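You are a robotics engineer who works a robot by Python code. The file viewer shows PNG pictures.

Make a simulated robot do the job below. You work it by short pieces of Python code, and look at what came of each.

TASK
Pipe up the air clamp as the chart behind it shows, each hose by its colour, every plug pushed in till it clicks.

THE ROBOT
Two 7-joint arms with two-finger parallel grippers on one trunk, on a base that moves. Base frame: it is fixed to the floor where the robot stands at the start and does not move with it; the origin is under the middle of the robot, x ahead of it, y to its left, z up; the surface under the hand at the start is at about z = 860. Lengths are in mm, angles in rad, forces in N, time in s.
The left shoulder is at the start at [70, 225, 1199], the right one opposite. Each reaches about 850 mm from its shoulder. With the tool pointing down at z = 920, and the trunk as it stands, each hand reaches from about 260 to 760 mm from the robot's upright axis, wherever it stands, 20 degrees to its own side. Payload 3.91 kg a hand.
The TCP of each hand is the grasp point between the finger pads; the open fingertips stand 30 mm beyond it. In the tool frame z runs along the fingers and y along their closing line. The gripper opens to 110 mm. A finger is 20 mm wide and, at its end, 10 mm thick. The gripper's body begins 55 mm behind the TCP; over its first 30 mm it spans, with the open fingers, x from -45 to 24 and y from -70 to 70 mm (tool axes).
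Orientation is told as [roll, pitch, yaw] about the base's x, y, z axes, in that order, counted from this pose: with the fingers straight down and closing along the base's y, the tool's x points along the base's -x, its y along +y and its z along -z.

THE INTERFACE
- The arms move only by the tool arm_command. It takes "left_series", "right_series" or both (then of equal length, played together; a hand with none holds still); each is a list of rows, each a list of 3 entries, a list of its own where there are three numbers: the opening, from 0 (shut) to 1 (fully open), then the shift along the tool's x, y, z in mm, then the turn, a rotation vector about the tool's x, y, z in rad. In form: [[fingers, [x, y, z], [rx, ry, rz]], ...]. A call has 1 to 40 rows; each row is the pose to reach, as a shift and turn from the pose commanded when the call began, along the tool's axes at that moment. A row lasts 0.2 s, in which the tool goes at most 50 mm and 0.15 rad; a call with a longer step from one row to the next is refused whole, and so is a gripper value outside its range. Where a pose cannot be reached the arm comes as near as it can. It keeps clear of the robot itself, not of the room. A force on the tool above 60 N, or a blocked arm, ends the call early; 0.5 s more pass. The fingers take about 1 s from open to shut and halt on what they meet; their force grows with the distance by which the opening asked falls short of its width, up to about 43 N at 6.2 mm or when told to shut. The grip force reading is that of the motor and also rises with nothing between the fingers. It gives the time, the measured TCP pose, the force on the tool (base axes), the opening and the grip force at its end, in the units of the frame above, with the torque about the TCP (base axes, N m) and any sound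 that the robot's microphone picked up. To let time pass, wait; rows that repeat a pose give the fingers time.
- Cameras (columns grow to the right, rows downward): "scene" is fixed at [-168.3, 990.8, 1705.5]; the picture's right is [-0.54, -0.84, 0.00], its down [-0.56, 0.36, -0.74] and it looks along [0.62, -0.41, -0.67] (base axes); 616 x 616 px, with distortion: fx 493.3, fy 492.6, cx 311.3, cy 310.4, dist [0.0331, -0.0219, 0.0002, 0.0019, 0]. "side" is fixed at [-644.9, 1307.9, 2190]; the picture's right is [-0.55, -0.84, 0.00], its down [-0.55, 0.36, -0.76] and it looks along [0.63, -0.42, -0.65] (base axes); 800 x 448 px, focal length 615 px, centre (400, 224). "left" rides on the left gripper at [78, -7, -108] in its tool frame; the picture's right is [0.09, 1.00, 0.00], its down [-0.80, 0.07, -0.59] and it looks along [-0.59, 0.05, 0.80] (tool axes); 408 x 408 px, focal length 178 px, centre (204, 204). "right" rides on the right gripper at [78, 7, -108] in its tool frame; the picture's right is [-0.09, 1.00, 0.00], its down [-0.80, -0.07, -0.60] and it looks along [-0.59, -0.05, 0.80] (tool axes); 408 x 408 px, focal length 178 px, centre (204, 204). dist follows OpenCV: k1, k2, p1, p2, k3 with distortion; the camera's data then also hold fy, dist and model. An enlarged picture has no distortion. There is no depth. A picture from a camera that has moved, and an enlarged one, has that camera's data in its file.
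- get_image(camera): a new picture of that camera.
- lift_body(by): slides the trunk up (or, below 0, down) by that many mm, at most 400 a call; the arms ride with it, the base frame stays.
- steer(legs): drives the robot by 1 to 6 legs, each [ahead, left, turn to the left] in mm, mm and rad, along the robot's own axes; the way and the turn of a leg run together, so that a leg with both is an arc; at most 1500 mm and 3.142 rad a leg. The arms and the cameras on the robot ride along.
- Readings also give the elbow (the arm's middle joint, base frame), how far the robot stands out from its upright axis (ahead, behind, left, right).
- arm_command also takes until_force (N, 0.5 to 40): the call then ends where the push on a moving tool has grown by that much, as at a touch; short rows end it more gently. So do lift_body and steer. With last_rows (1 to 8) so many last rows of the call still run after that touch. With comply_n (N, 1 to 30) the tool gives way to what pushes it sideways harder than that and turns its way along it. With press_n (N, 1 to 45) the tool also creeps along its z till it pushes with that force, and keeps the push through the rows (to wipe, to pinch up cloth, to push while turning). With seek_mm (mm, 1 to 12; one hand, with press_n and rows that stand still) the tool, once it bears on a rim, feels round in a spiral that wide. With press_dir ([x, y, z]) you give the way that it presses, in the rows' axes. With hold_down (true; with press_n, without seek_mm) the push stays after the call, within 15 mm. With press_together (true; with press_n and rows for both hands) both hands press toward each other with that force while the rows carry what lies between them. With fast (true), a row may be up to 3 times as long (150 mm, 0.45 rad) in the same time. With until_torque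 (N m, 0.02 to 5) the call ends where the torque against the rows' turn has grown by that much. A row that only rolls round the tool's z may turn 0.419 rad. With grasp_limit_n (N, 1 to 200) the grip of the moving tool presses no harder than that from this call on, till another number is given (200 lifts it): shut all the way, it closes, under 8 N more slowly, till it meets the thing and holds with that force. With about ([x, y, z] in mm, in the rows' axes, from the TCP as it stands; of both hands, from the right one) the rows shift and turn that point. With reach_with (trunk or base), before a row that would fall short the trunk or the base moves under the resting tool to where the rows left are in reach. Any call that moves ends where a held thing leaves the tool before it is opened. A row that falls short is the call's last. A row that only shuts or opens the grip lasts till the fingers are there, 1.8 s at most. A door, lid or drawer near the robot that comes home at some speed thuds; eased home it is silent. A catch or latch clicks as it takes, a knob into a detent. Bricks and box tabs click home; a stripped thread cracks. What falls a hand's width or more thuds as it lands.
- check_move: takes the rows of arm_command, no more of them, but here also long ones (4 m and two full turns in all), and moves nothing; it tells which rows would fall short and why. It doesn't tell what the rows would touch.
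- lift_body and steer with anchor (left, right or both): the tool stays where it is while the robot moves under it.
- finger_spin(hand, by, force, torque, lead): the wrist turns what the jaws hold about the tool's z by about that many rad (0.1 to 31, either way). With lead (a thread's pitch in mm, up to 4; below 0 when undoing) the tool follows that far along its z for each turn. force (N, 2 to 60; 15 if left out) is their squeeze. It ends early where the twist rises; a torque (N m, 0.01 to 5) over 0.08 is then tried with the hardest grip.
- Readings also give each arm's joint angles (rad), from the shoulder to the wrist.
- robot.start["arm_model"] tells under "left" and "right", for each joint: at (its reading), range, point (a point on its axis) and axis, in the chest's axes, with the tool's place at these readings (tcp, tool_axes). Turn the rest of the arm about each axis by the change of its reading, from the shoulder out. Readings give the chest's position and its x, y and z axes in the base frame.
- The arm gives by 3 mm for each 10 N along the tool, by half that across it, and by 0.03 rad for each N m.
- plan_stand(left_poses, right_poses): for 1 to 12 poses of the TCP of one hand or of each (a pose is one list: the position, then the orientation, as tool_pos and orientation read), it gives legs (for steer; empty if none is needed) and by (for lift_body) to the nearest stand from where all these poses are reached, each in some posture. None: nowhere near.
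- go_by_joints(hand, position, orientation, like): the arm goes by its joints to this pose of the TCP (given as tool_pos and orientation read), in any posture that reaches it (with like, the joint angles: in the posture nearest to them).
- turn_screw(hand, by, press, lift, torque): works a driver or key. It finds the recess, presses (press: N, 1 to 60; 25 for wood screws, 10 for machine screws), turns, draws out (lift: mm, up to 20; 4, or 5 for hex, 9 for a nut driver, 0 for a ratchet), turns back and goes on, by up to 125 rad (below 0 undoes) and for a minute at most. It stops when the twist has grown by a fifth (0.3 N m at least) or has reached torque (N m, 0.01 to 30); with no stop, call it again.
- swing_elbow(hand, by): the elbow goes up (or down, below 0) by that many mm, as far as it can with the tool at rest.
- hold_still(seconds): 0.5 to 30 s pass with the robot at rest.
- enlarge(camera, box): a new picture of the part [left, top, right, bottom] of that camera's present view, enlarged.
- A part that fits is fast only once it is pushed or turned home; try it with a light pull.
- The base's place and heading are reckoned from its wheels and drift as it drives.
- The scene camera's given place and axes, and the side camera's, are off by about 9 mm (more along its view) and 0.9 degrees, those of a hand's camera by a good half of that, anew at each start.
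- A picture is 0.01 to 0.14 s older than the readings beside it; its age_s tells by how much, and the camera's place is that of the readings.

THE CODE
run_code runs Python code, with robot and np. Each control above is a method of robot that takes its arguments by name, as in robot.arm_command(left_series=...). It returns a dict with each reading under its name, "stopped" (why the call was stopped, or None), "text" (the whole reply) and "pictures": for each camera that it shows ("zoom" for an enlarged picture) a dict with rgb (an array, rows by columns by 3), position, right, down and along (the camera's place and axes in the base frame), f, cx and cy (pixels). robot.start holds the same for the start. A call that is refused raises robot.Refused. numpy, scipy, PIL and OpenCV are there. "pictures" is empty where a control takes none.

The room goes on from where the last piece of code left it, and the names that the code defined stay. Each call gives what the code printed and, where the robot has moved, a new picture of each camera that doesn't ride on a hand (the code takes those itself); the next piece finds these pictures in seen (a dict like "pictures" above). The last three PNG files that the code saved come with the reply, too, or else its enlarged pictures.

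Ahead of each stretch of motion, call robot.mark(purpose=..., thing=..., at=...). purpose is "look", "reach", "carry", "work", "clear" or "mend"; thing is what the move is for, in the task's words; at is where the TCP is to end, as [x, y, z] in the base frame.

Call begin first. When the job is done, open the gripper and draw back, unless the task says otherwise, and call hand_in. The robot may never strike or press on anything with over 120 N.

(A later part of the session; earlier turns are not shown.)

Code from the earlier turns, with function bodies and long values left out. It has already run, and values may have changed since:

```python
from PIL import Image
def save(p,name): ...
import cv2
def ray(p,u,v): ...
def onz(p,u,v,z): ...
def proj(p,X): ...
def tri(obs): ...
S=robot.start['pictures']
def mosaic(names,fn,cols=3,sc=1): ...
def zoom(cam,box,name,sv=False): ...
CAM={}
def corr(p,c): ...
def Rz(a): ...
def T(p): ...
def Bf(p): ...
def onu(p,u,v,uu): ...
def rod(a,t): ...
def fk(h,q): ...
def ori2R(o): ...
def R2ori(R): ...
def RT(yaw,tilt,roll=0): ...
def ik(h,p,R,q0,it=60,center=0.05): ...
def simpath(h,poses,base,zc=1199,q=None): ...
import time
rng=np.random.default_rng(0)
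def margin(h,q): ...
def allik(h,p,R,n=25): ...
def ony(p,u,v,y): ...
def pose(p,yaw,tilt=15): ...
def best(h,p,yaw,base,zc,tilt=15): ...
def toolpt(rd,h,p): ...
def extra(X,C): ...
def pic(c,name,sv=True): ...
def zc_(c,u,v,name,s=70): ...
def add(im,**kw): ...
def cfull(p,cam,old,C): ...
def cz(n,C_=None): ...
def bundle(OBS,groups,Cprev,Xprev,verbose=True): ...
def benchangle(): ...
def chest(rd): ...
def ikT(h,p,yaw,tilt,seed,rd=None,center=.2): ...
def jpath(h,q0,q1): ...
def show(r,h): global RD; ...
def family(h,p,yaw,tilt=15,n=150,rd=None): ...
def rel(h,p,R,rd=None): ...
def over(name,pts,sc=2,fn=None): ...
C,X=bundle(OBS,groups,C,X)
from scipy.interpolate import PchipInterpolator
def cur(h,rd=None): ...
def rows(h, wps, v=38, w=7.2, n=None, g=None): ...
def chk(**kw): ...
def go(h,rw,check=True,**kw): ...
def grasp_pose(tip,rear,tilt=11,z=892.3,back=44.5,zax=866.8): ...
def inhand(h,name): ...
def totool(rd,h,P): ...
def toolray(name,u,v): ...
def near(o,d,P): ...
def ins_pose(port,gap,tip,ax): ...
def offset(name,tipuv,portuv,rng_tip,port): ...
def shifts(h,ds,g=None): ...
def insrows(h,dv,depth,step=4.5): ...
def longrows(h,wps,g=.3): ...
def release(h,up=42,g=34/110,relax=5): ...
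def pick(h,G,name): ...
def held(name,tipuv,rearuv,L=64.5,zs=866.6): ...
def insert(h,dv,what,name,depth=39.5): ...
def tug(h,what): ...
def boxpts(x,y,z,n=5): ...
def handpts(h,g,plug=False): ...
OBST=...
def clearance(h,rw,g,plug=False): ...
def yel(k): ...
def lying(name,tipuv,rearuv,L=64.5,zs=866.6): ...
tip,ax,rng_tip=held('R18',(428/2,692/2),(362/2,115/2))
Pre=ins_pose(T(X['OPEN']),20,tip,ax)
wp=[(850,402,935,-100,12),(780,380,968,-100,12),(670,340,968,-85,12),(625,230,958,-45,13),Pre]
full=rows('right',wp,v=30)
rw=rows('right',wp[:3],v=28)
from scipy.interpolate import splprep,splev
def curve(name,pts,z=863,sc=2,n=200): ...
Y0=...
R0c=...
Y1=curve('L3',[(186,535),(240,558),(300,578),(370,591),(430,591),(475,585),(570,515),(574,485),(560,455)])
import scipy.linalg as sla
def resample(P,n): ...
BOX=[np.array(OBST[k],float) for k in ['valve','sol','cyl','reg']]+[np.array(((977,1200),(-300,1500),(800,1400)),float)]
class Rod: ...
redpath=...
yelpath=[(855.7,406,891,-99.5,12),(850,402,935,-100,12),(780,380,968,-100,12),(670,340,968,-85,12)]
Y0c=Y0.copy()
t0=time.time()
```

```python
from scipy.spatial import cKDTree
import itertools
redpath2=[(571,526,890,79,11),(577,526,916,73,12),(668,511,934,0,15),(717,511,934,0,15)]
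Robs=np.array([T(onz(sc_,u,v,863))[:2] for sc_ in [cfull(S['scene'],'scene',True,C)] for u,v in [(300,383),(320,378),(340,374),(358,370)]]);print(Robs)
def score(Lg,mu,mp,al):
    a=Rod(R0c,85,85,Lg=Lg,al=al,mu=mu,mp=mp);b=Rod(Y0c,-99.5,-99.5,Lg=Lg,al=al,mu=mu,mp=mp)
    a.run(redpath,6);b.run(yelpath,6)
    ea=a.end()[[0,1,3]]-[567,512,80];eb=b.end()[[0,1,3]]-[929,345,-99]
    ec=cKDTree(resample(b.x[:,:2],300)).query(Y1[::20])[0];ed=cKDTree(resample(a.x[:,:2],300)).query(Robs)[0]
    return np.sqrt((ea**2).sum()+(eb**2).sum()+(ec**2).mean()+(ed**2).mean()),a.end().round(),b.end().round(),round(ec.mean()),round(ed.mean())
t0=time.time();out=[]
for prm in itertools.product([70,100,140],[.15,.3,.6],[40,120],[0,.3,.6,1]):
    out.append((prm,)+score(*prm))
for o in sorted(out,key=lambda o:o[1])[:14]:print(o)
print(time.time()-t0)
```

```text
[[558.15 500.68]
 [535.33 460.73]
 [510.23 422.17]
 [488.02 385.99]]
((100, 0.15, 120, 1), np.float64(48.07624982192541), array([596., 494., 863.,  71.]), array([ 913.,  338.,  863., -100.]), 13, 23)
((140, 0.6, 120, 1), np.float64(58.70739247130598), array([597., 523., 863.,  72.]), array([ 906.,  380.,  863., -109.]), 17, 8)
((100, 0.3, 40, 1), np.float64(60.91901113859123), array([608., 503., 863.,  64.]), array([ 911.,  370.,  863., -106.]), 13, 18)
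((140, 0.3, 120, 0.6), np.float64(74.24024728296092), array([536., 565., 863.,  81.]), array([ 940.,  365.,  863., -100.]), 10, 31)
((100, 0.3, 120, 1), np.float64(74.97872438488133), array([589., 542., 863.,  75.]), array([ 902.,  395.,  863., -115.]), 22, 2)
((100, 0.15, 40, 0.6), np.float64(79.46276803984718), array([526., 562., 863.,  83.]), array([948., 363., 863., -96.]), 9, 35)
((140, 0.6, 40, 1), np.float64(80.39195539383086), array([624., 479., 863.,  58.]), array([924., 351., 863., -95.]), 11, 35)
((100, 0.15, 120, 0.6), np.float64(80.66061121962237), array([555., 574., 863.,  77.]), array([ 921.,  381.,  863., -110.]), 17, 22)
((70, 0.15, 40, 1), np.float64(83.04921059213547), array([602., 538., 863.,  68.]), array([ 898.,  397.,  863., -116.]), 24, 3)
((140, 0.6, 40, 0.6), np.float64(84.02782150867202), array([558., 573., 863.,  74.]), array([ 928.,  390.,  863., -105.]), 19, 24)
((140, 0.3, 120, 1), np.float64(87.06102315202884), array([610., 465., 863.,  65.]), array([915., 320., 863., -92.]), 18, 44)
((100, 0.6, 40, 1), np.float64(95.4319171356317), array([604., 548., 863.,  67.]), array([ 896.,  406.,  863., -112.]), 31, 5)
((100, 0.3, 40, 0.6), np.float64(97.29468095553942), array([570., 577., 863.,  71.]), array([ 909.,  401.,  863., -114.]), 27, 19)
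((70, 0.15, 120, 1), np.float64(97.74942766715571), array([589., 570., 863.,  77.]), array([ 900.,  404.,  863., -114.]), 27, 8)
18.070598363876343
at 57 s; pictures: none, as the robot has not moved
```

```python
out=[]
for i in range(110):
    prm=(round(rng.uniform(80,150)),round(rng.uniform(.15,.7),2),round(rng.uniform(30,160)),round(rng.uniform(.7,1),2))
    out.append((prm,)+score(*prm))
out.sort(key=lambda o:o[1])
for o in out[:8]:print(o)
ENS=[o[0] for o in out[:3]]+[(120,.35,120,1)]
def plot(rods,fn,cols=3):
    ims=[]
    for title,rs in rods:
        im=np.full((400,640,3),255,np.uint8);f=lambda p:(int((1100-p[1])/2),int((1020-p[0])/2))
        for b in BOX: cv2.rectangle(im,f(b[:2,0]),f(b[:2,1]),(150,150,150),-1)
        cv2.rectangle(im,f((341,-117)),f((1000,1270)),(0,0,0),1)
        for k,x in enumerate(rs):
            col=[(200,0,0),(0,150,0),(0,0,220),(200,150,0),(150,0,150),(0,150,150)][k%6]
            cv2.polylines(im,[np.array([f(p) for p in x])],False,col,1);cv2.line(im,f(x[-4]),f(x[-1]),col,3)
        cv2.putText(im,title,(5,390),0,.6,(0,0,0));ims.append(im)
    while len(ims)%cols: ims.append(ims[0]*0+255)
    Image.fromarray(np.vstack([np.hstack(ims[i:i+cols]) for i in range(0,len(ims),cols)])).save(fn)
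rp=np.array([(740,246,909),(700,246,909),(640,262,895),(570,290,873),(520,335,864),(508,385,864),(540,450,870),(600,500,888),(660,516,903),(700,510,909),(740,510,909)],float)
REDC=resample(np.array(splev(np.linspace(0,1,200),splprep(rp.T,s=0)[0])).T,250)-[0,0,5]
over('Dn',[Bf(p) for p in rp],1,'b.png')
import copy
base_=[]
for Lg,mu,mp,al in ENS:
    b=Rod(Y0c,-99.5,-99.5,Lg=Lg,al=al,mu=mu,mp=mp).run(yelpath,5);b.caps=REDC;b.tree=cKDTree(REDC);base_.append(b)
fin=[(668,146,936,0,13),(717,146,936,0,13)];s0=[yelpath[-1]]
cands={'direct':[(625,230,958,-45,13)],'wide':[(520,200,960,-100,12),(500,120,950,-50,13)],'wider':[(480,150,960,-120,12),(400,50,960,-110,12),(500,60,950,-40,13)],'right':[(600,100,960,-95,12),(560,-80,960,-80,12),(600,0,950,-20,13)],'farthest':[(480,100,960,-120,12),(370,-100,960,-120,12),(500,-50,950,-40,13)],'high':[(600,330,1200,-85,50),(560,330,1450,-60,70),(600,200,1150,-20,40)]}
res=[]
for k,wp in cands.items():
    rs=[copy.deepcopy(b).run(s0+wp+fin,5) for b in base_];res.append((k,[REDC]+[r_.x for r_ in rs]));print(k,[r_.end().round().tolist() for r_ in rs])
plot(res,'a.png')
```

```text
((134, 0.25, 110, 0.82), np.float64(23.923277294146448), array([574., 514., 863.,  73.]), array([942., 329., 863., -96.]), 4, 2)
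((129, 0.33, 71, 0.81), np.float64(23.95320600494509), array([579., 526., 863.,  71.]), array([939., 348., 863., -99.]), 5, 3)
((108, 0.16, 74, 0.84), np.float64(24.122283442886935), array([579., 511., 863.,  72.]), array([941., 332., 863., -96.]), 3, 5)
((135, 0.35, 137, 0.88), np.float64(28.094888060959462), array([583., 524., 863.,  73.]), array([ 920.,  355.,  863., -104.]), 9, 3)
((109, 0.24, 31, 0.82), np.float64(29.370370705098814), array([585., 519., 863.,  69.]), array([945., 348., 863., -95.]), 5, 4)
((113, 0.23, 31, 0.79), np.float64(30.705030547533372), array([577., 521., 863.,  71.]), array([952., 344., 863., -91.]), 7, 3)
((144, 0.24, 145, 0.79), np.float64(31.257649021051854), array([565., 515., 863.,  75.]), array([947., 322., 863., -94.]), 6, 2)
((139, 0.47, 54, 0.81), np.float64(31.46836793196072), array([586., 528., 863.,  69.]), array([939., 355., 863., -98.]), 6, 3)
direct [[925.0, 157.0, 863.0, -48.0], [939.0, 156.0, 863.0, -60.0], [931.0, 153.0, 863.0, -53.0], [944.0, 158.0, 863.0, -65.0]]
wide [[903.0, 159.0, 863.0, -45.0], [917.0, 153.0, 863.0, -42.0], [906.0, 157.0, 863.0, -44.0], [919.0, 150.0, 863.0, -41.0]]
wider [[896.0, 187.0, 863.0, -39.0], [912.0, 167.0, 863.0, -41.0], [894.0, 200.0, 863.0, -35.0], [914.0, 163.0, 863.0, -39.0]]
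right [[892.0, 202.0, 863.0, -35.0], [911.0, 176.0, 863.0, -39.0], [874.0, 248.0, 863.0, -20.0], [914.0, 168.0, 863.0, -38.0]]
farthest [[816.0, 289.0, 863.0, -10.0], [850.0, 274.0, 863.0, -10.0], [809.0, 292.0, 863.0, -5.0], [868.0, 267.0, 863.0, -5.0]]
high [[870.0, 234.0, 863.0, -29.0], [882.0, 225.0, 863.0, -29.0], [879.0, 225.0, 863.0, -31.0], [900.0, 186.0, 863.0, -36.0]]
at 57 s; pictures: b.png, a.png
```

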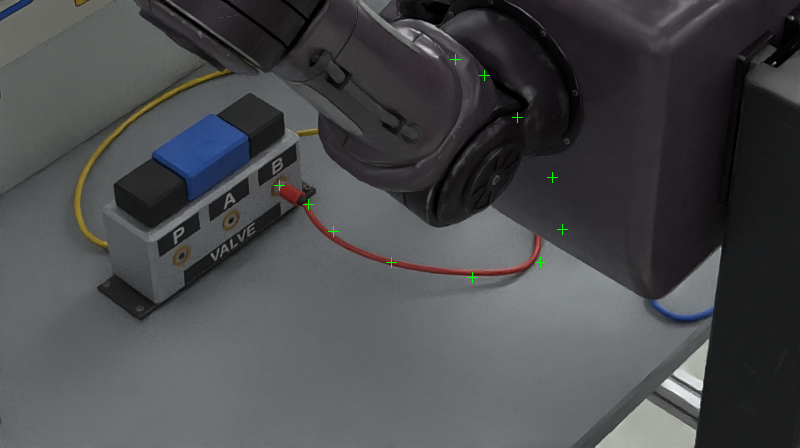

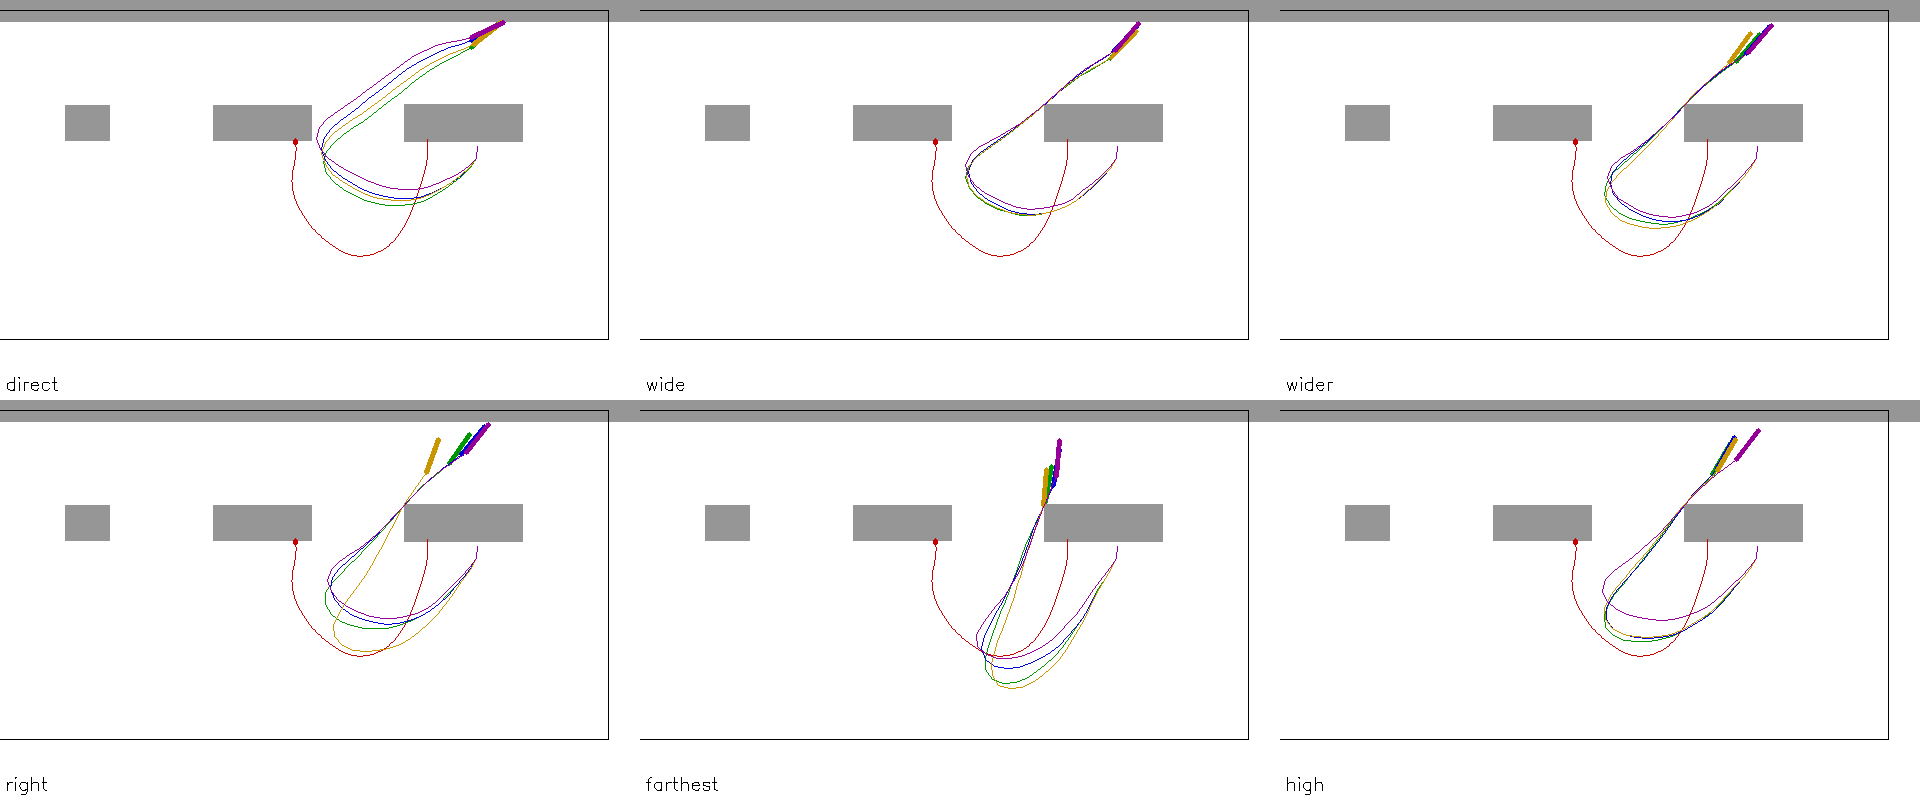

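```python
base_=[]
for Lg,mu,mp,al in [o[0] for o in out[:4]]:
    b=Rod(Y0c,-99.5,-99.5,Lg=Lg,al=al,mu=mu,mp=mp).run(yelpath,5);b.caps=REDC;b.tree=cKDTree(REDC);base_.append(b)
cands={'a':[(615,150,950,-95,12),(560,-90,935,-85,12),(605,0,932,-25,13)],
'b':[(610,150,950,-98,12),(540,-120,935,-90,12),(595,-20,932,-25,13)],
'c':[(570,160,950,-105,12),(480,-60,930,-100,12),(550,0,925,-30,13)],
'd':[(620,150,950,-75,12),(570,-60,932,-30,12),(610,30,932,-5,13)],
'e':[(640,150,950,-85,12),(620,-120,935,-70,12),(635,-10,932,-15,13)],
'f':[(600,150,950,-75,12),(520,-50,925,-30,12),(580,50,925,-5,13)]}
res=[]
for k,wp in cands.items():
    rs=[copy.deepcopy(b).run(s0+wp+fin,5) for b in base_];res.append((k,[REDC]+[r_.x for r_ in rs]));print(k,[r_.end().round().tolist() for r_ in rs])
    rw=rows('right',wp+[Pre],v=36);clearance('right',rw,14,True);chk(right=rw)
plot(res,'a.png')
```

```text
a [[891.0, 205.0, 863.0, -35.0], [910.0, 181.0, 863.0, -38.0], [875.0, 248.0, 863.0, -20.0], [911.0, 172.0, 863.0, -39.0]]
clear {'cyl': (16, 26)}
check: every row is in reach
b [[873.0, 239.0, 863.0, -26.0], [903.0, 202.0, 863.0, -33.0], [866.0, 259.0, 863.0, -15.0], [905.0, 192.0, 863.0, -34.0]]
clear {'cyl': (16, 28)}
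check: every row is in reach
c [[885.0, 218.0, 863.0, -32.0], [908.0, 187.0, 863.0, -36.0], [875.0, 246.0, 863.0, -21.0], [908.0, 179.0, 863.0, -37.0]]
clear {'cyl': (16, 28)}
check: right hand would fall short: row 21, 23, 24, 25, 26, 27, 28, 29 (row 21: the arm would meet the robot's body; short by 6.0 mm and 0.07 rad; another posture of the arm reaches the last pose; with reach_with the robot looks for a place from which the rows are in reach)
d [[879.0, 229.0, 863.0, -29.0], [907.0, 191.0, 863.0, -35.0], [869.0, 255.0, 863.0, -17.0], [909.0, 179.0, 863.0, -37.0]]
clear {'cyl': (16, 21)}
check: right hand would fall short: row 18 (row 18: the arm would meet the robot's body; short by 23.0 mm and 0.035 rad; another posture of the arm reaches the last pose; with reach_with the robot looks for a place from which the rows are in reach)
e [[884.0, 220.0, 863.0, -31.0], [909.0, 186.0, 863.0, -37.0], [869.0, 256.0, 863.0, -17.0], [910.0, 177.0, 863.0, -38.0]]
clear {'cyl': (16, 26)}
check: right hand would fall short: row 24 (row 24: the arm would meet the robot's body; short by 8.0 mm and 0.017 rad; another posture of the arm reaches the last pose; with reach_with the robot looks for a place from which the rows are in reach)
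f [[874.0, 244.0, 863.0, -22.0], [902.0, 203.0, 863.0, -32.0], [867.0, 257.0, 863.0, -16.0], [905.0, 192.0, 863.0, -35.0]]
clear {'cyl': (16, 22)}
check: right hand would fall short: row 16 (row 16: the arm would meet the robot's body; short by 6.0 mm and 0.017 rad; another posture of the arm reaches the last pose; with reach_with the robot looks for a place from which the rows are in reach)
at 57 s; pictures: scene, side, a.png
```

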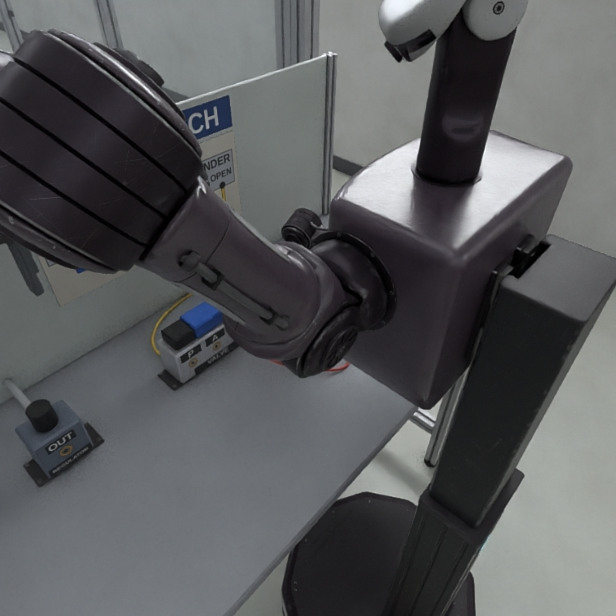

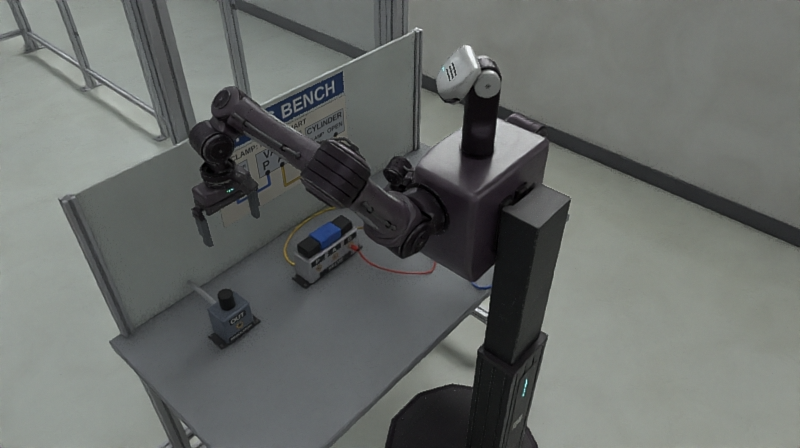

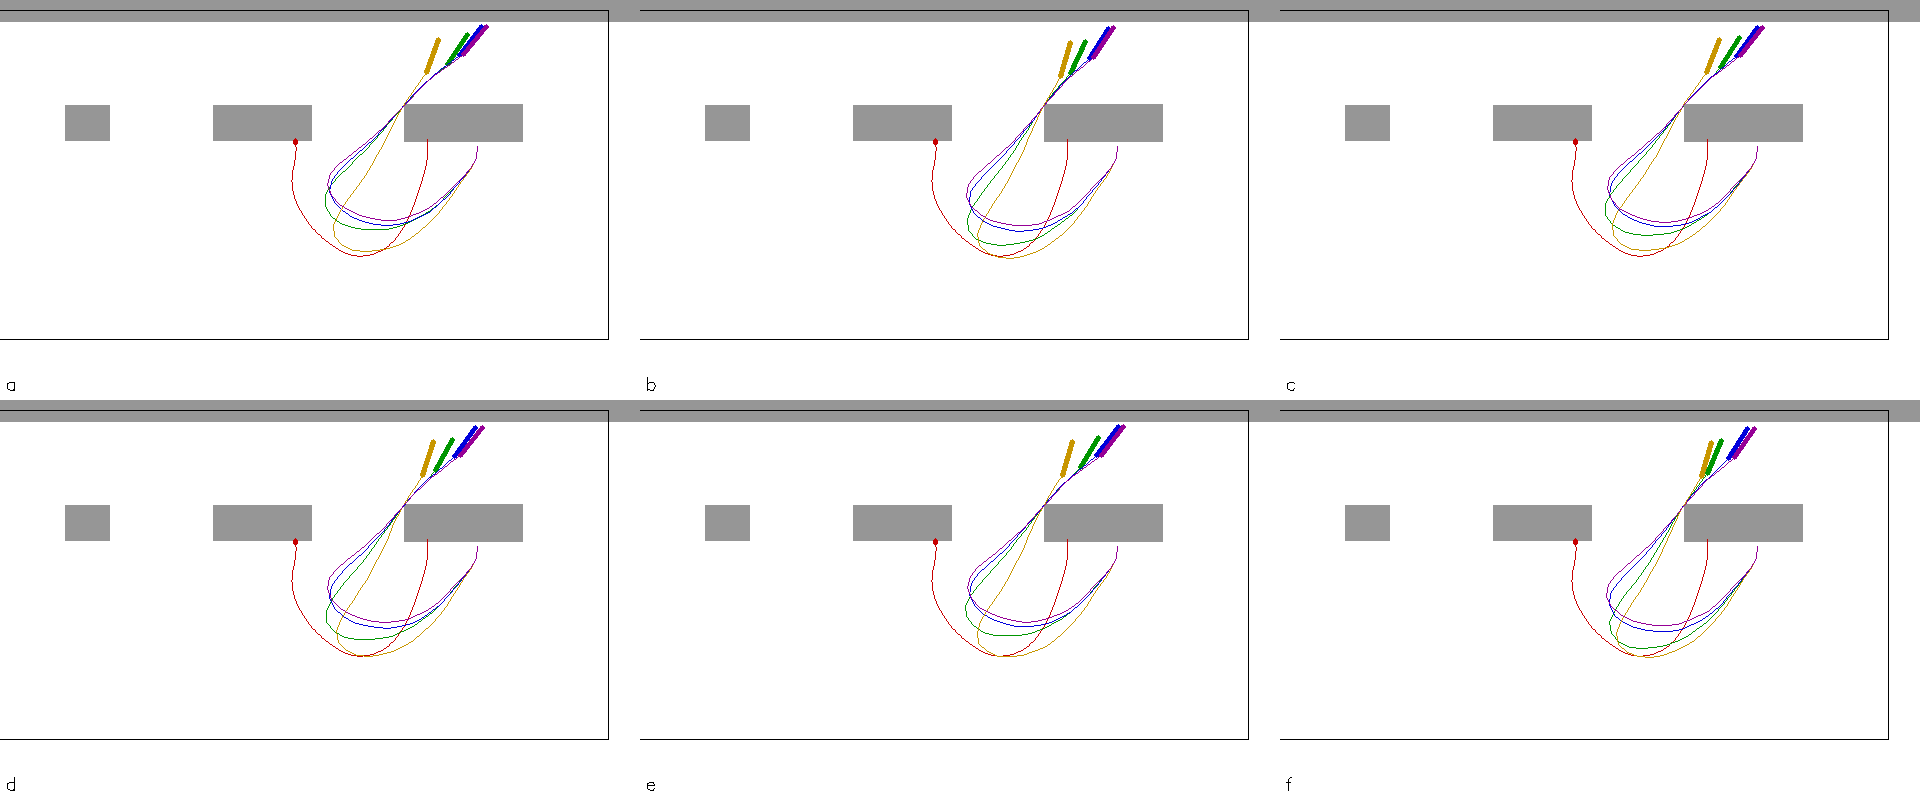

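```python
robot.mark(purpose='carry',thing='yellow hose, out from behind the valve, plug to OPEN',at=Bf(Pre[:3]).tolist())
go('right',rows('right',cands['b'][:2],v=32))
zc_('left',60,140,'L4',120);over('L4',[],2,'a.png');pic('right','right20')
sim=[copy.deepcopy(b).run(s0+cands['b'][:2],5) for b in base_];print([r_.end().round().tolist() for r_ in sim])
over('L4',[Bf(p) for p in sim[0].x],2,'a.png');pass
```

```text
check: every row is in reach
stopped: None | t 61.0 | pos [ 539.31 -121.32  934.2 ] rpy [ -0.11 -11.75 -90.15] F [ 0.46 -0.23 -0.5 ] Tq [-0.    0.03  0.02] grip 13.9 43.2 
  q [-0.063, 0.168, 0.915, 1.7, 0.386, -1.639, 0.288] elbow [ 338.  208. 1057.] chest [ 275.7  496.5 1350.7]
  > right joints allow a turn about the tool's z of: [3.491, -4.712]
[[926.0, 180.0, 863.0, -47.0], [927.0, 175.0, 863.0, -49.0], [917.0, 210.0, 863.0, -36.0], [928.0, 169.0, 863.0, -49.0]]
at 61 s; pictures: scene, side, right20.png, a.png
```

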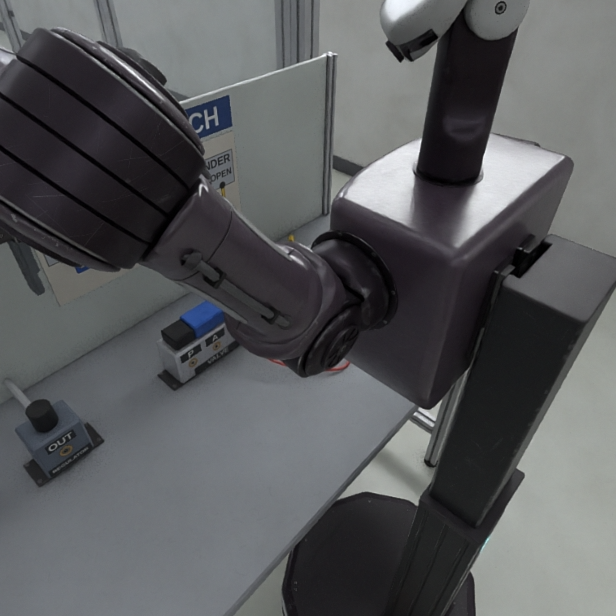

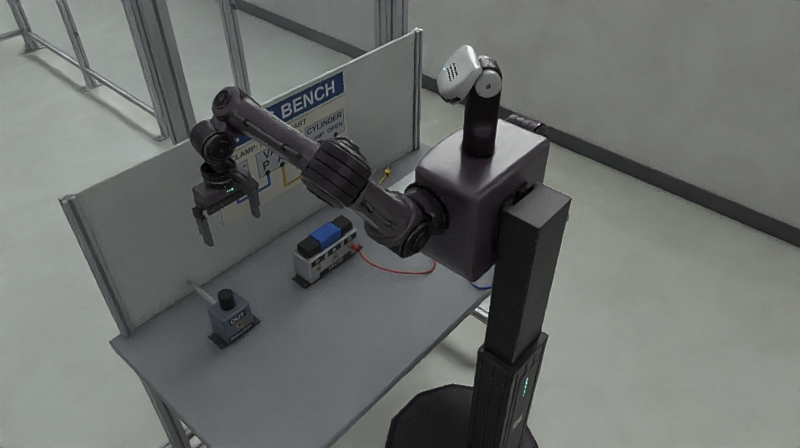

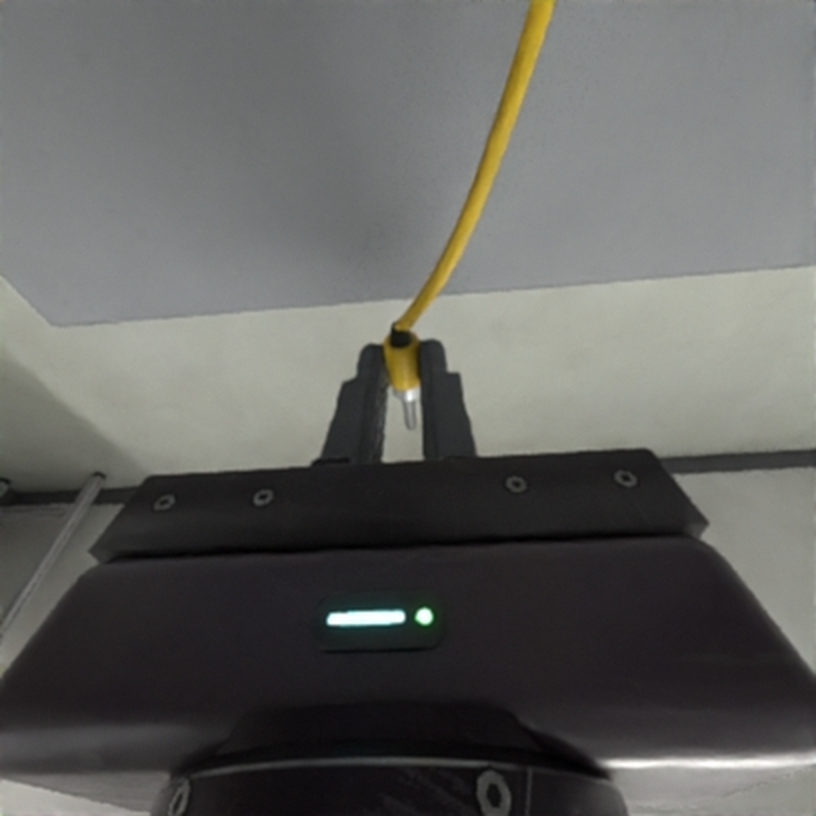

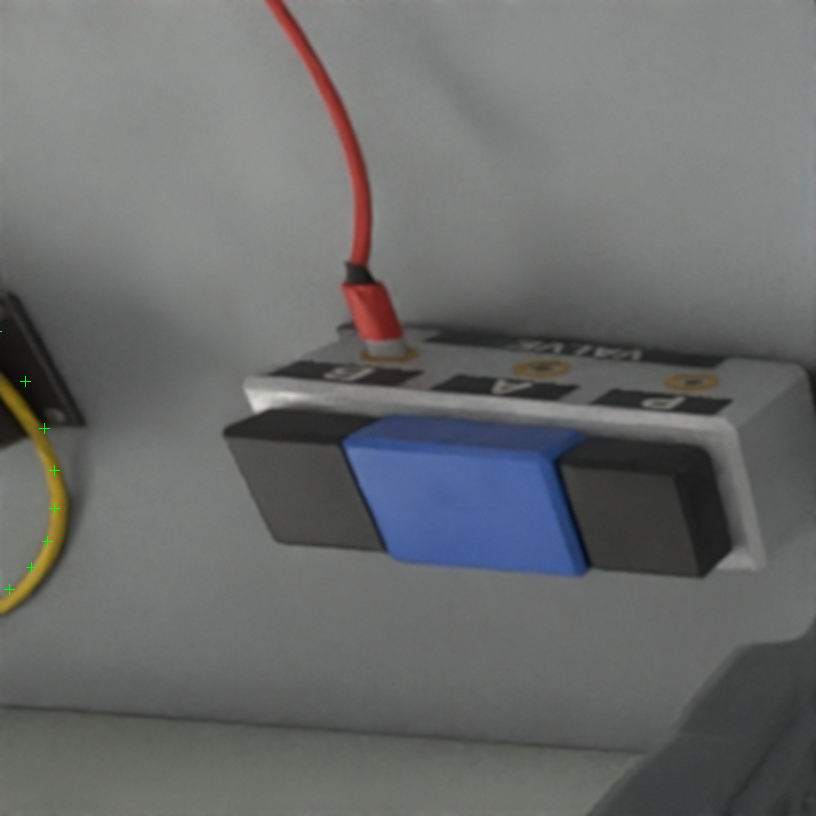

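```python
zoom('side',[320,135,454,210],'Dy1');CAM['Dy1']='side'
over('Dy1',[Bf(p) for p in sim[0].x],1.5,'a.png')
zoom('scene',[245,190,345,290],'Sy1');CAM['Sy1']='scene';over('Sy1',[Bf(p) for p in sim[0].x],1,'b.png');pass
```

```text
at 61 s; pictures: a.png, b.png
```

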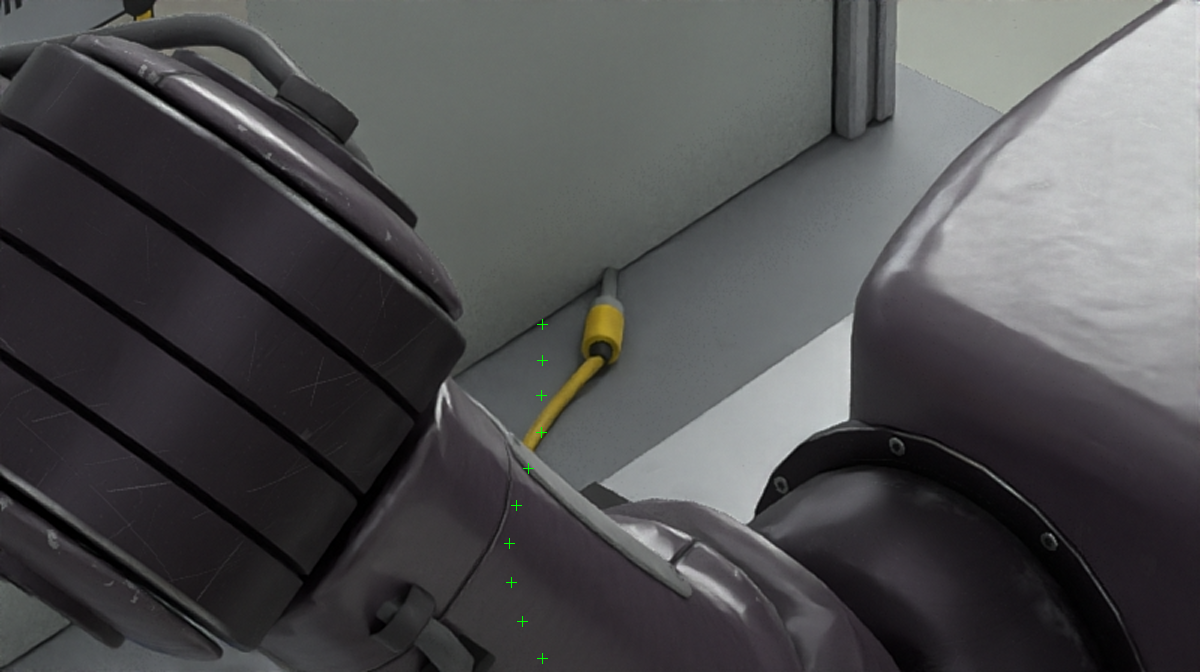

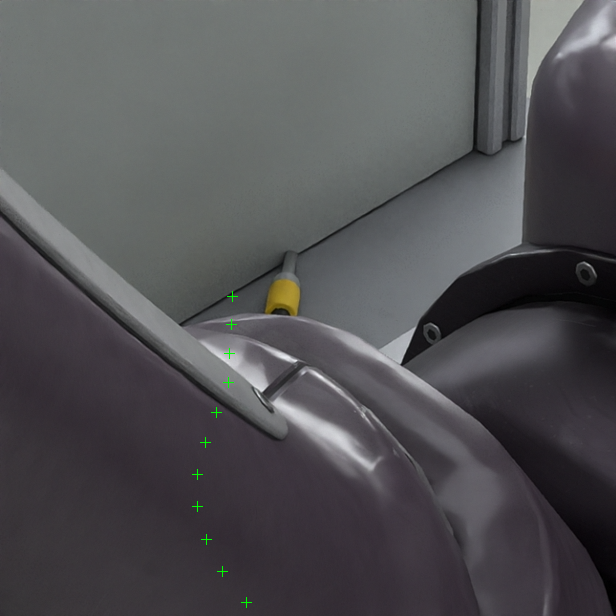

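```python
a_,b_=T(onz(cz('Dy1'),611/1.5,273/1.5,864)),T(onz(cz('Dy1'),600/1.5,357/1.5,868));print(a_,b_,np.degrees(np.arctan2(*(a_-b_)[1::-1])))
s1=[tuple(cur('right')[:5])]
sims=[]
for (Lg,mu,mp,al),ext in [(out[0][0],18),(out[1][0],18),(out[3][0],18),((125,.3,110,1),15)]:
    Yx=Y0c.copy();Yx[:,1]=415+(Yx[:,1]-415)*(1+ext/350)
    b=Rod(Yx,-99.5,-99.5,Lg=Lg,al=al,mu=mu,mp=mp).run(yelpath,5);b.caps=REDC;b.tree=cKDTree(REDC);b.run(s0+cands['b'][:2],5);sims.append(b)
print([r_.end().round().tolist() for r_ in sims])
c2={'b':[(595,-20,932,-25,13)],'g':[(500,-130,925,-45,13),(560,0,925,0,13)],'h':[(460,-150,925,-45,13),(520,-30,922,0,13)],'i':[(520,-150,925,-35,13),(570,-30,925,15,13)],'j':[(420,-170,925,-50,13),(480,-60,920,5,13),(600,70,925,10,13)],'k':[(500,-200,925,-40,13),(560,-60,925,10,13)]}
res=[]
for k,wp in c2.items():
    rs=[copy.deepcopy(b).run(s1+wp+fin,5) for b in sims];res.append((k,[REDC]+[r_.x for r_ in rs]));print(k,[r_.end().round().tolist() for r_ in rs])
    rw=rows('right',wp+[Pre],v=34);chk(right=rw)
plot(res,'a.png')
```

```text
[977.06  84.03 864.  ] [937.6  133.43 868.  ] -51.388351327729985
[[933.0, 151.0, 863.0, -54.0], [933.0, 149.0, 863.0, -55.0], [933.0, 144.0, 863.0, -55.0], [931.0, 152.0, 863.0, -53.0]]
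b [[899.0, 195.0, 863.0, -36.0], [916.0, 166.0, 863.0, -41.0], [916.0, 157.0, 863.0, -42.0], [906.0, 182.0, 863.0, -36.0]]
check: every row is in reach
g [[848.0, 272.0, 863.0, -13.0], [897.0, 221.0, 863.0, -28.0], [904.0, 202.0, 863.0, -32.0], [890.0, 235.0, 863.0, -20.0]]
check: right hand would fall short: row 14, 15, 16, 17, 18, 19, 20 (row 14: the arm would meet the robot's body; short by 22.0 mm and 0.017 rad; another posture of the arm reaches the last pose; with reach_with the robot looks for a place from which the rows are in reach)
h [[812.0, 291.0, 863.0, -8.0], [866.0, 266.0, 863.0, -11.0], [893.0, 231.0, 863.0, -23.0], [848.0, 275.0, 863.0, -7.0]]
check: right hand would fall short: row 16, 17, 18, 19, 20, 21, 22 (row 16: the arm would meet the robot's body; short by 21.0 mm and 0.0 rad; another posture of the arm reaches the last pose; with reach_with the robot looks for a place from which the rows are in reach)
i [[826.0, 285.0, 863.0, -9.0], [887.0, 244.0, 863.0, -19.0], [893.0, 229.0, 863.0, -24.0], [874.0, 257.0, 863.0, -12.0]]
check: right hand would fall short: row 19, 20, 21, 22, 23 (row 19: the arm would meet the robot's body; short by 33.0 mm and 0.035 rad; another posture of the arm reaches the last pose; with reach_with the robot looks for a place from which the rows are in reach)
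j [[753.0, 296.0, 863.0, -2.0], [812.0, 292.0, 863.0, -1.0], [851.0, 295.0, 863.0, 13.0], [790.0, 294.0, 863.0, 3.0]]
check: right hand would fall short: row 19, 20, 21, 22, 23, 24 (row 19: the arm would meet the robot's body; short by 32.0 mm and 0.0 rad; another posture of the arm reaches the last pose; with reach_with the robot looks for a place from which the rows are in reach)
k [[767.0, 297.0, 863.0, -4.0], [859.0, 300.0, 863.0, 14.0], [861.0, 293.0, 863.0, 10.0], [815.0, 297.0, 863.0, 19.0]]
check: every row is in reach
at 61 s; pictures: scene, side, a.png
```

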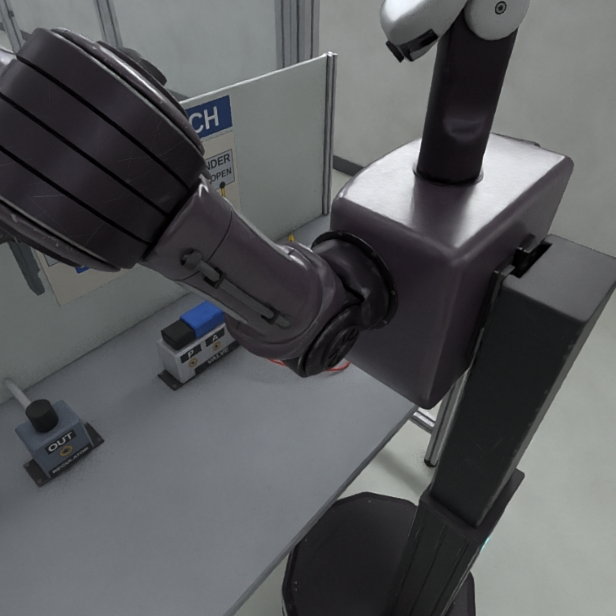

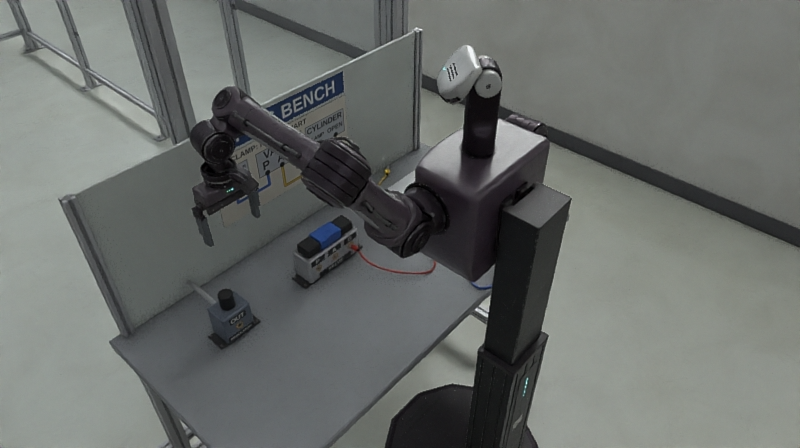

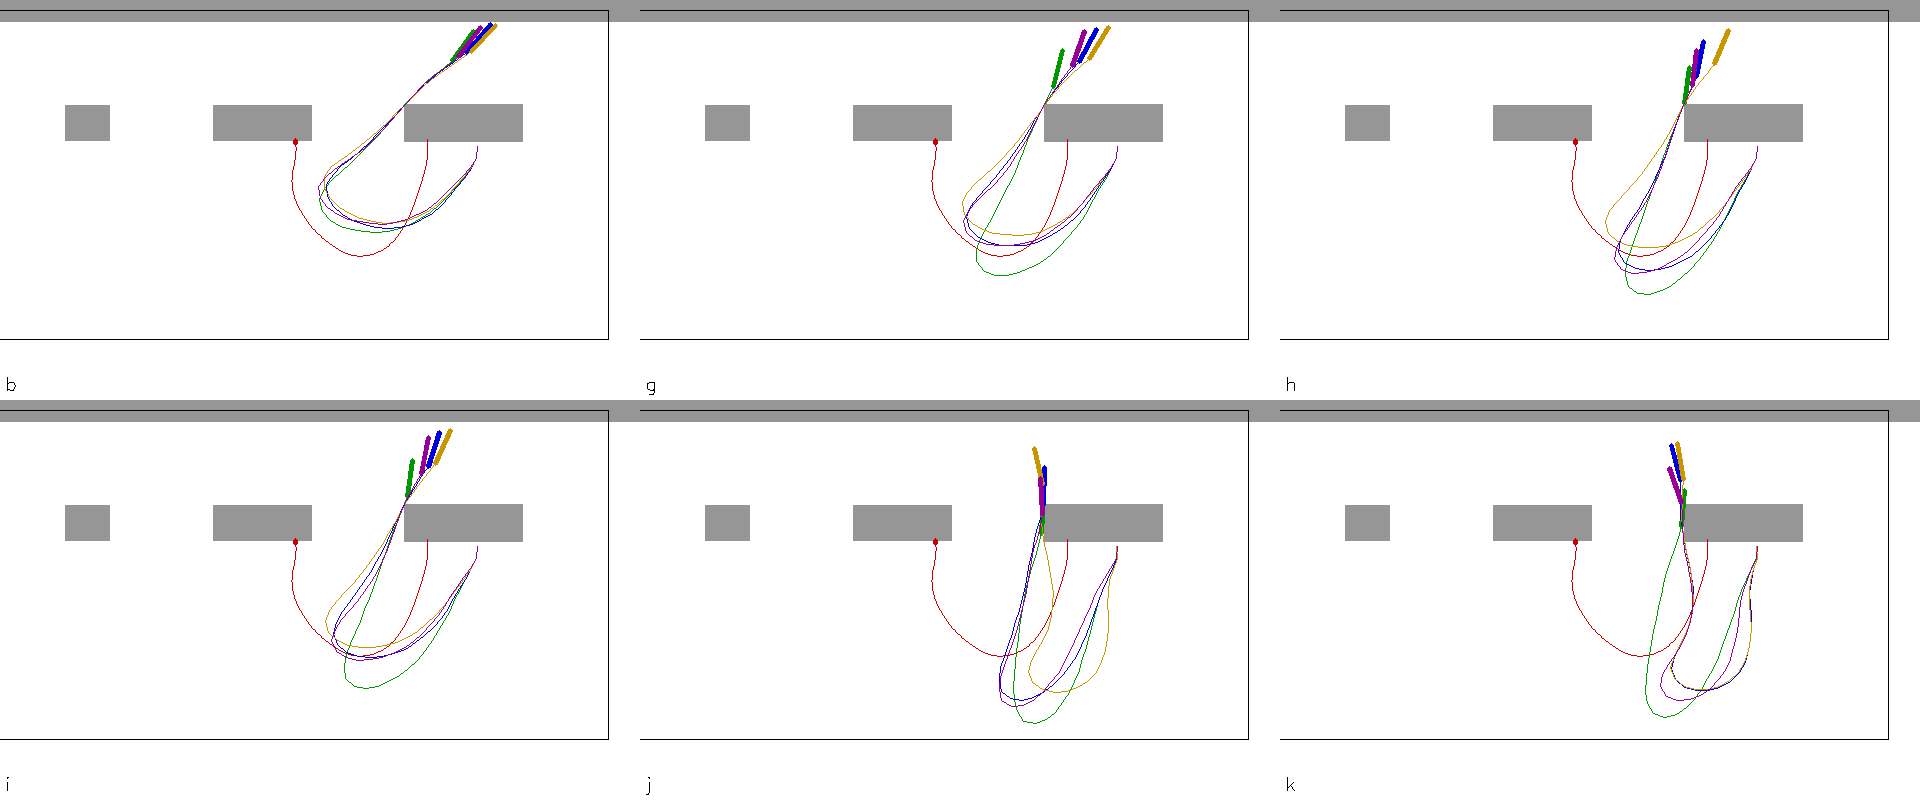

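```python
leg1=[(522,-148,926,-40,13),(545,-100,925,-8,13)]
for tail in ([(600,10,928,8,13)],[(620,10,928,5,13)],[]):
    chk(right=rows('right',leg1+tail+[Pre],v=30))
go('right',rows('right',leg1,v=30))
sims2=[copy.deepcopy(b).run(s1+leg1,5) for b in sims];print([r_.end().round().tolist() for r_ in sims2])
zoom('side',[320,135,454,210],'Dy2');CAM['Dy2']='side'
over('Dy2',[Bf(p) for p in sims2[2].x],1.5,'a.png');pic('right','right21');pass
```

```text
check: right hand would fall short: row 18, 19, 20, 21, 22, 23 (row 18: the arm would meet the robot's body; short by 28.0 mm and 0.0 rad; another posture of the arm reaches the last pose; with reach_with the robot looks for a place from which the rows are in reach)
check: right hand would fall short: row 18 (row 18: the arm would meet the robot's body; short by 7.0 mm and 0.0 rad; another posture of the arm reaches the last pose; with reach_with the robot looks for a place from which the rows are in reach)
check: right hand would fall short: row 17 (row 17: the arm would meet the robot's body; short by 28.0 mm and 0.017 rad; another posture of the arm reaches the last pose; with reach_with the robot looks for a place from which the rows are in reach)
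check: every row is in reach
stopped: None | t 64.1 | pos [546.74 -97.23 923.9 ] rpy [  0.11 -13.29  -7.82] F [0.16 0.58 0.7 ] Tq [ 0.03 -0.01 -0.02] grip 13.9 42.9 
  q [0.272, -0.002, 1.419, 1.702, -0.398, -1.686, -0.887] elbow [ 427.  253. 1064.] chest [ 275.92  496.54 1350.7 ]
  > right joints allow a turn about the tool's z of: [0.698, -2.793]
[[906.0, 247.0, 863.0, -18.0], [920.0, 203.0, 863.0, -41.0], [923.0, 192.0, 863.0, -44.0], [913.0, 219.0, 863.0, -31.0]]
at 64 s; pictures: scene, side, a.png, right21.png
```

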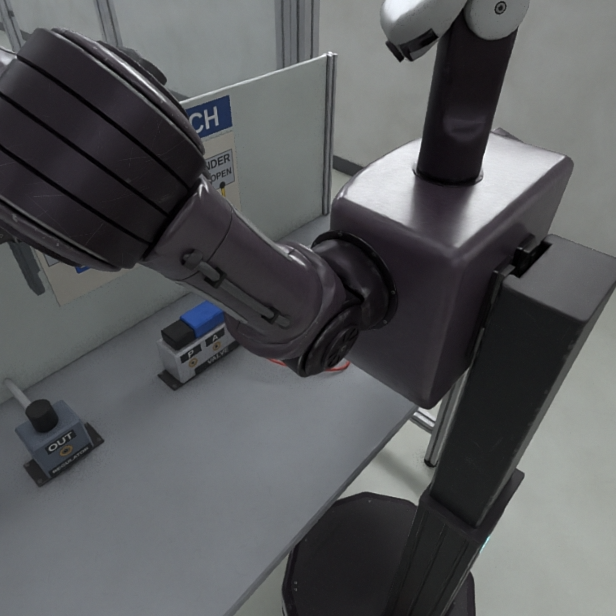

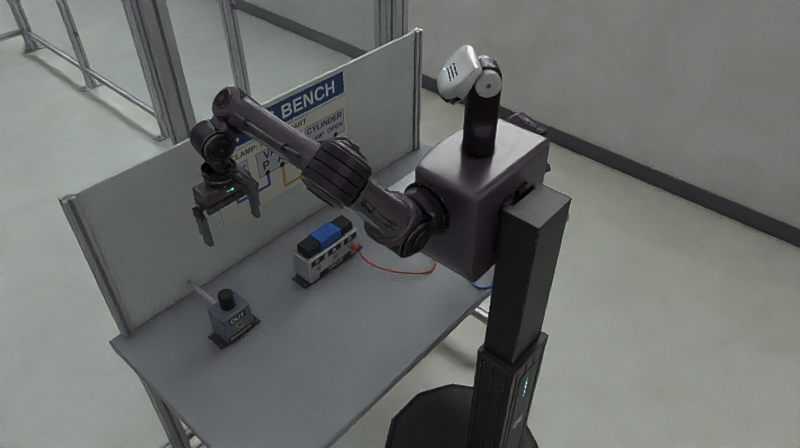

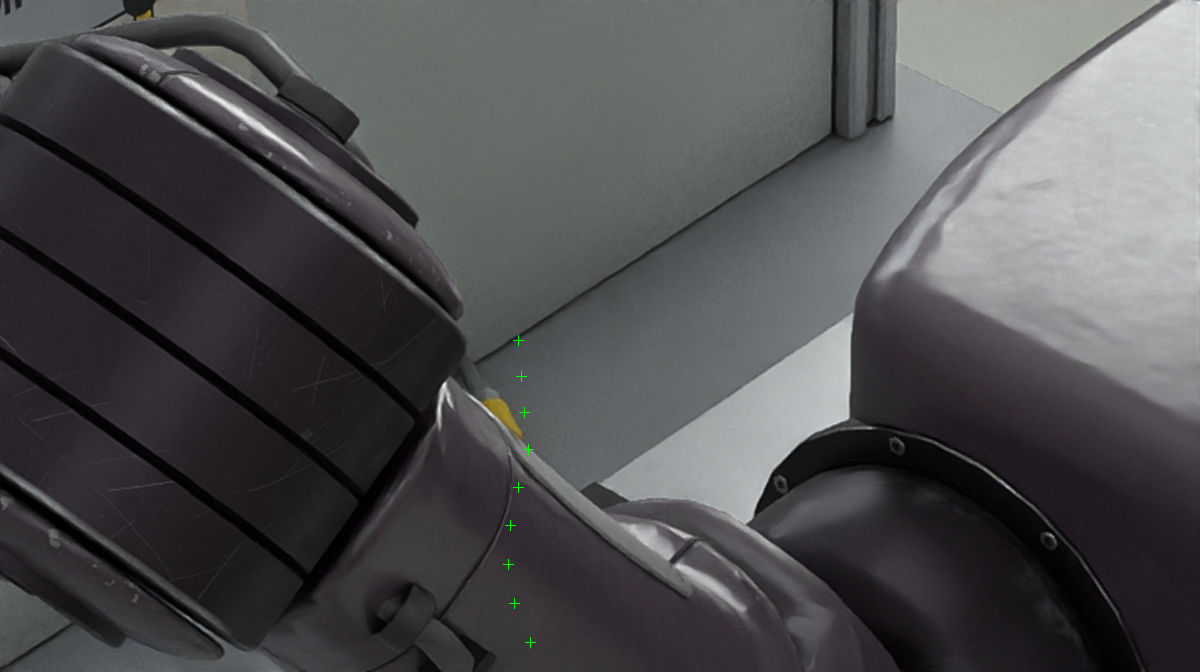

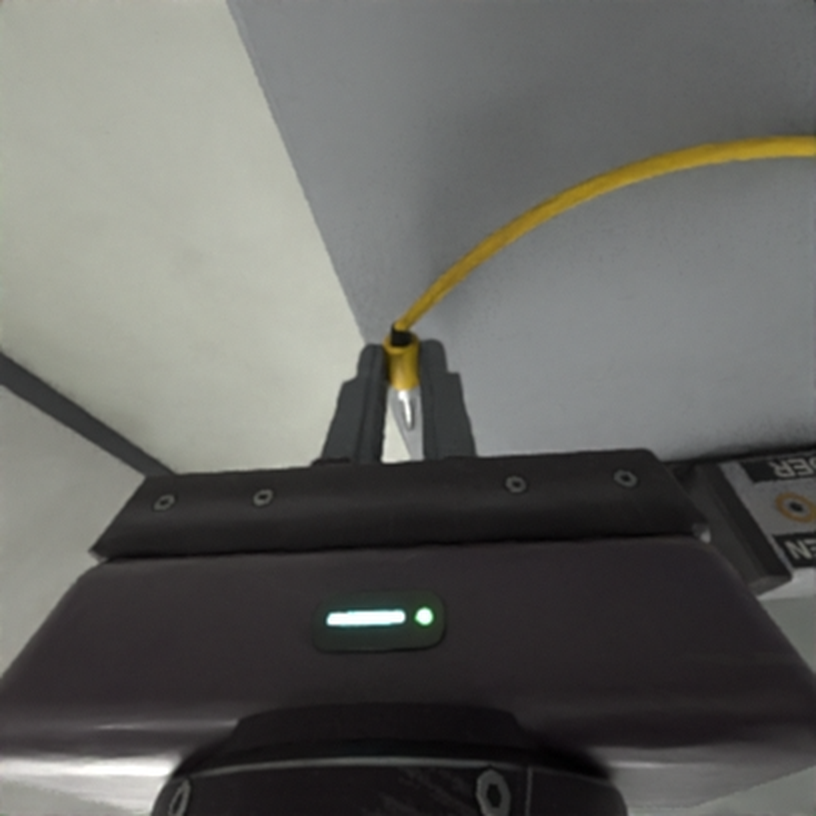

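```python
s2=[tuple(cur('right')[:5])]
c3={'straight':[(610,25,928,-4,16)],'fwd':[(635,0,928,-10,15)],'fwd2':[(645,-20,928,-15,15)],'back':[(595,30,926,3,17)]}
for k,wp in c3.items():
    rs=[copy.deepcopy(b).run(s2+wp+fin,5) for b in sims2];print(k,[r_.end().round().tolist() for r_ in rs])
    rw=rows('right',wp+[Pre],v=30);clearance('right',rw,14,True);chk(right=rw+longrows('right',[Pre+[60,0,0,0,0],Pre+[45,0,0,0,0],Pre+[32,0,42,0,0]],0))
```

```text
straight [[842.0, 277.0, 863.0, -12.0], [892.0, 232.0, 863.0, -24.0], [900.0, 213.0, 863.0, -29.0], [886.0, 246.0, 863.0, -15.0]]
clear {'cyl': (16, 10)}
check: every row is in reach
fwd [[845.0, 275.0, 863.0, -12.0], [892.0, 233.0, 863.0, -23.0], [900.0, 215.0, 863.0, -28.0], [885.0, 247.0, 863.0, -15.0]]
clear {'cyl': (16, 10)}
check: every row is in reach
fwd2 [[846.0, 274.0, 863.0, -12.0], [893.0, 232.0, 863.0, -24.0], [901.0, 213.0, 863.0, -29.0], [886.0, 246.0, 863.0, -15.0]]
clear {'cyl': (16, 11)}
check: every row is in reach
back [[834.0, 281.0, 863.0, -10.0], [890.0, 236.0, 863.0, -22.0], [897.0, 219.0, 863.0, -27.0], [884.0, 247.0, 863.0, -15.0]]
clear {'cyl': (16, 10)}
check: every row is in reach
at 64 s; pictures: scene, side
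```

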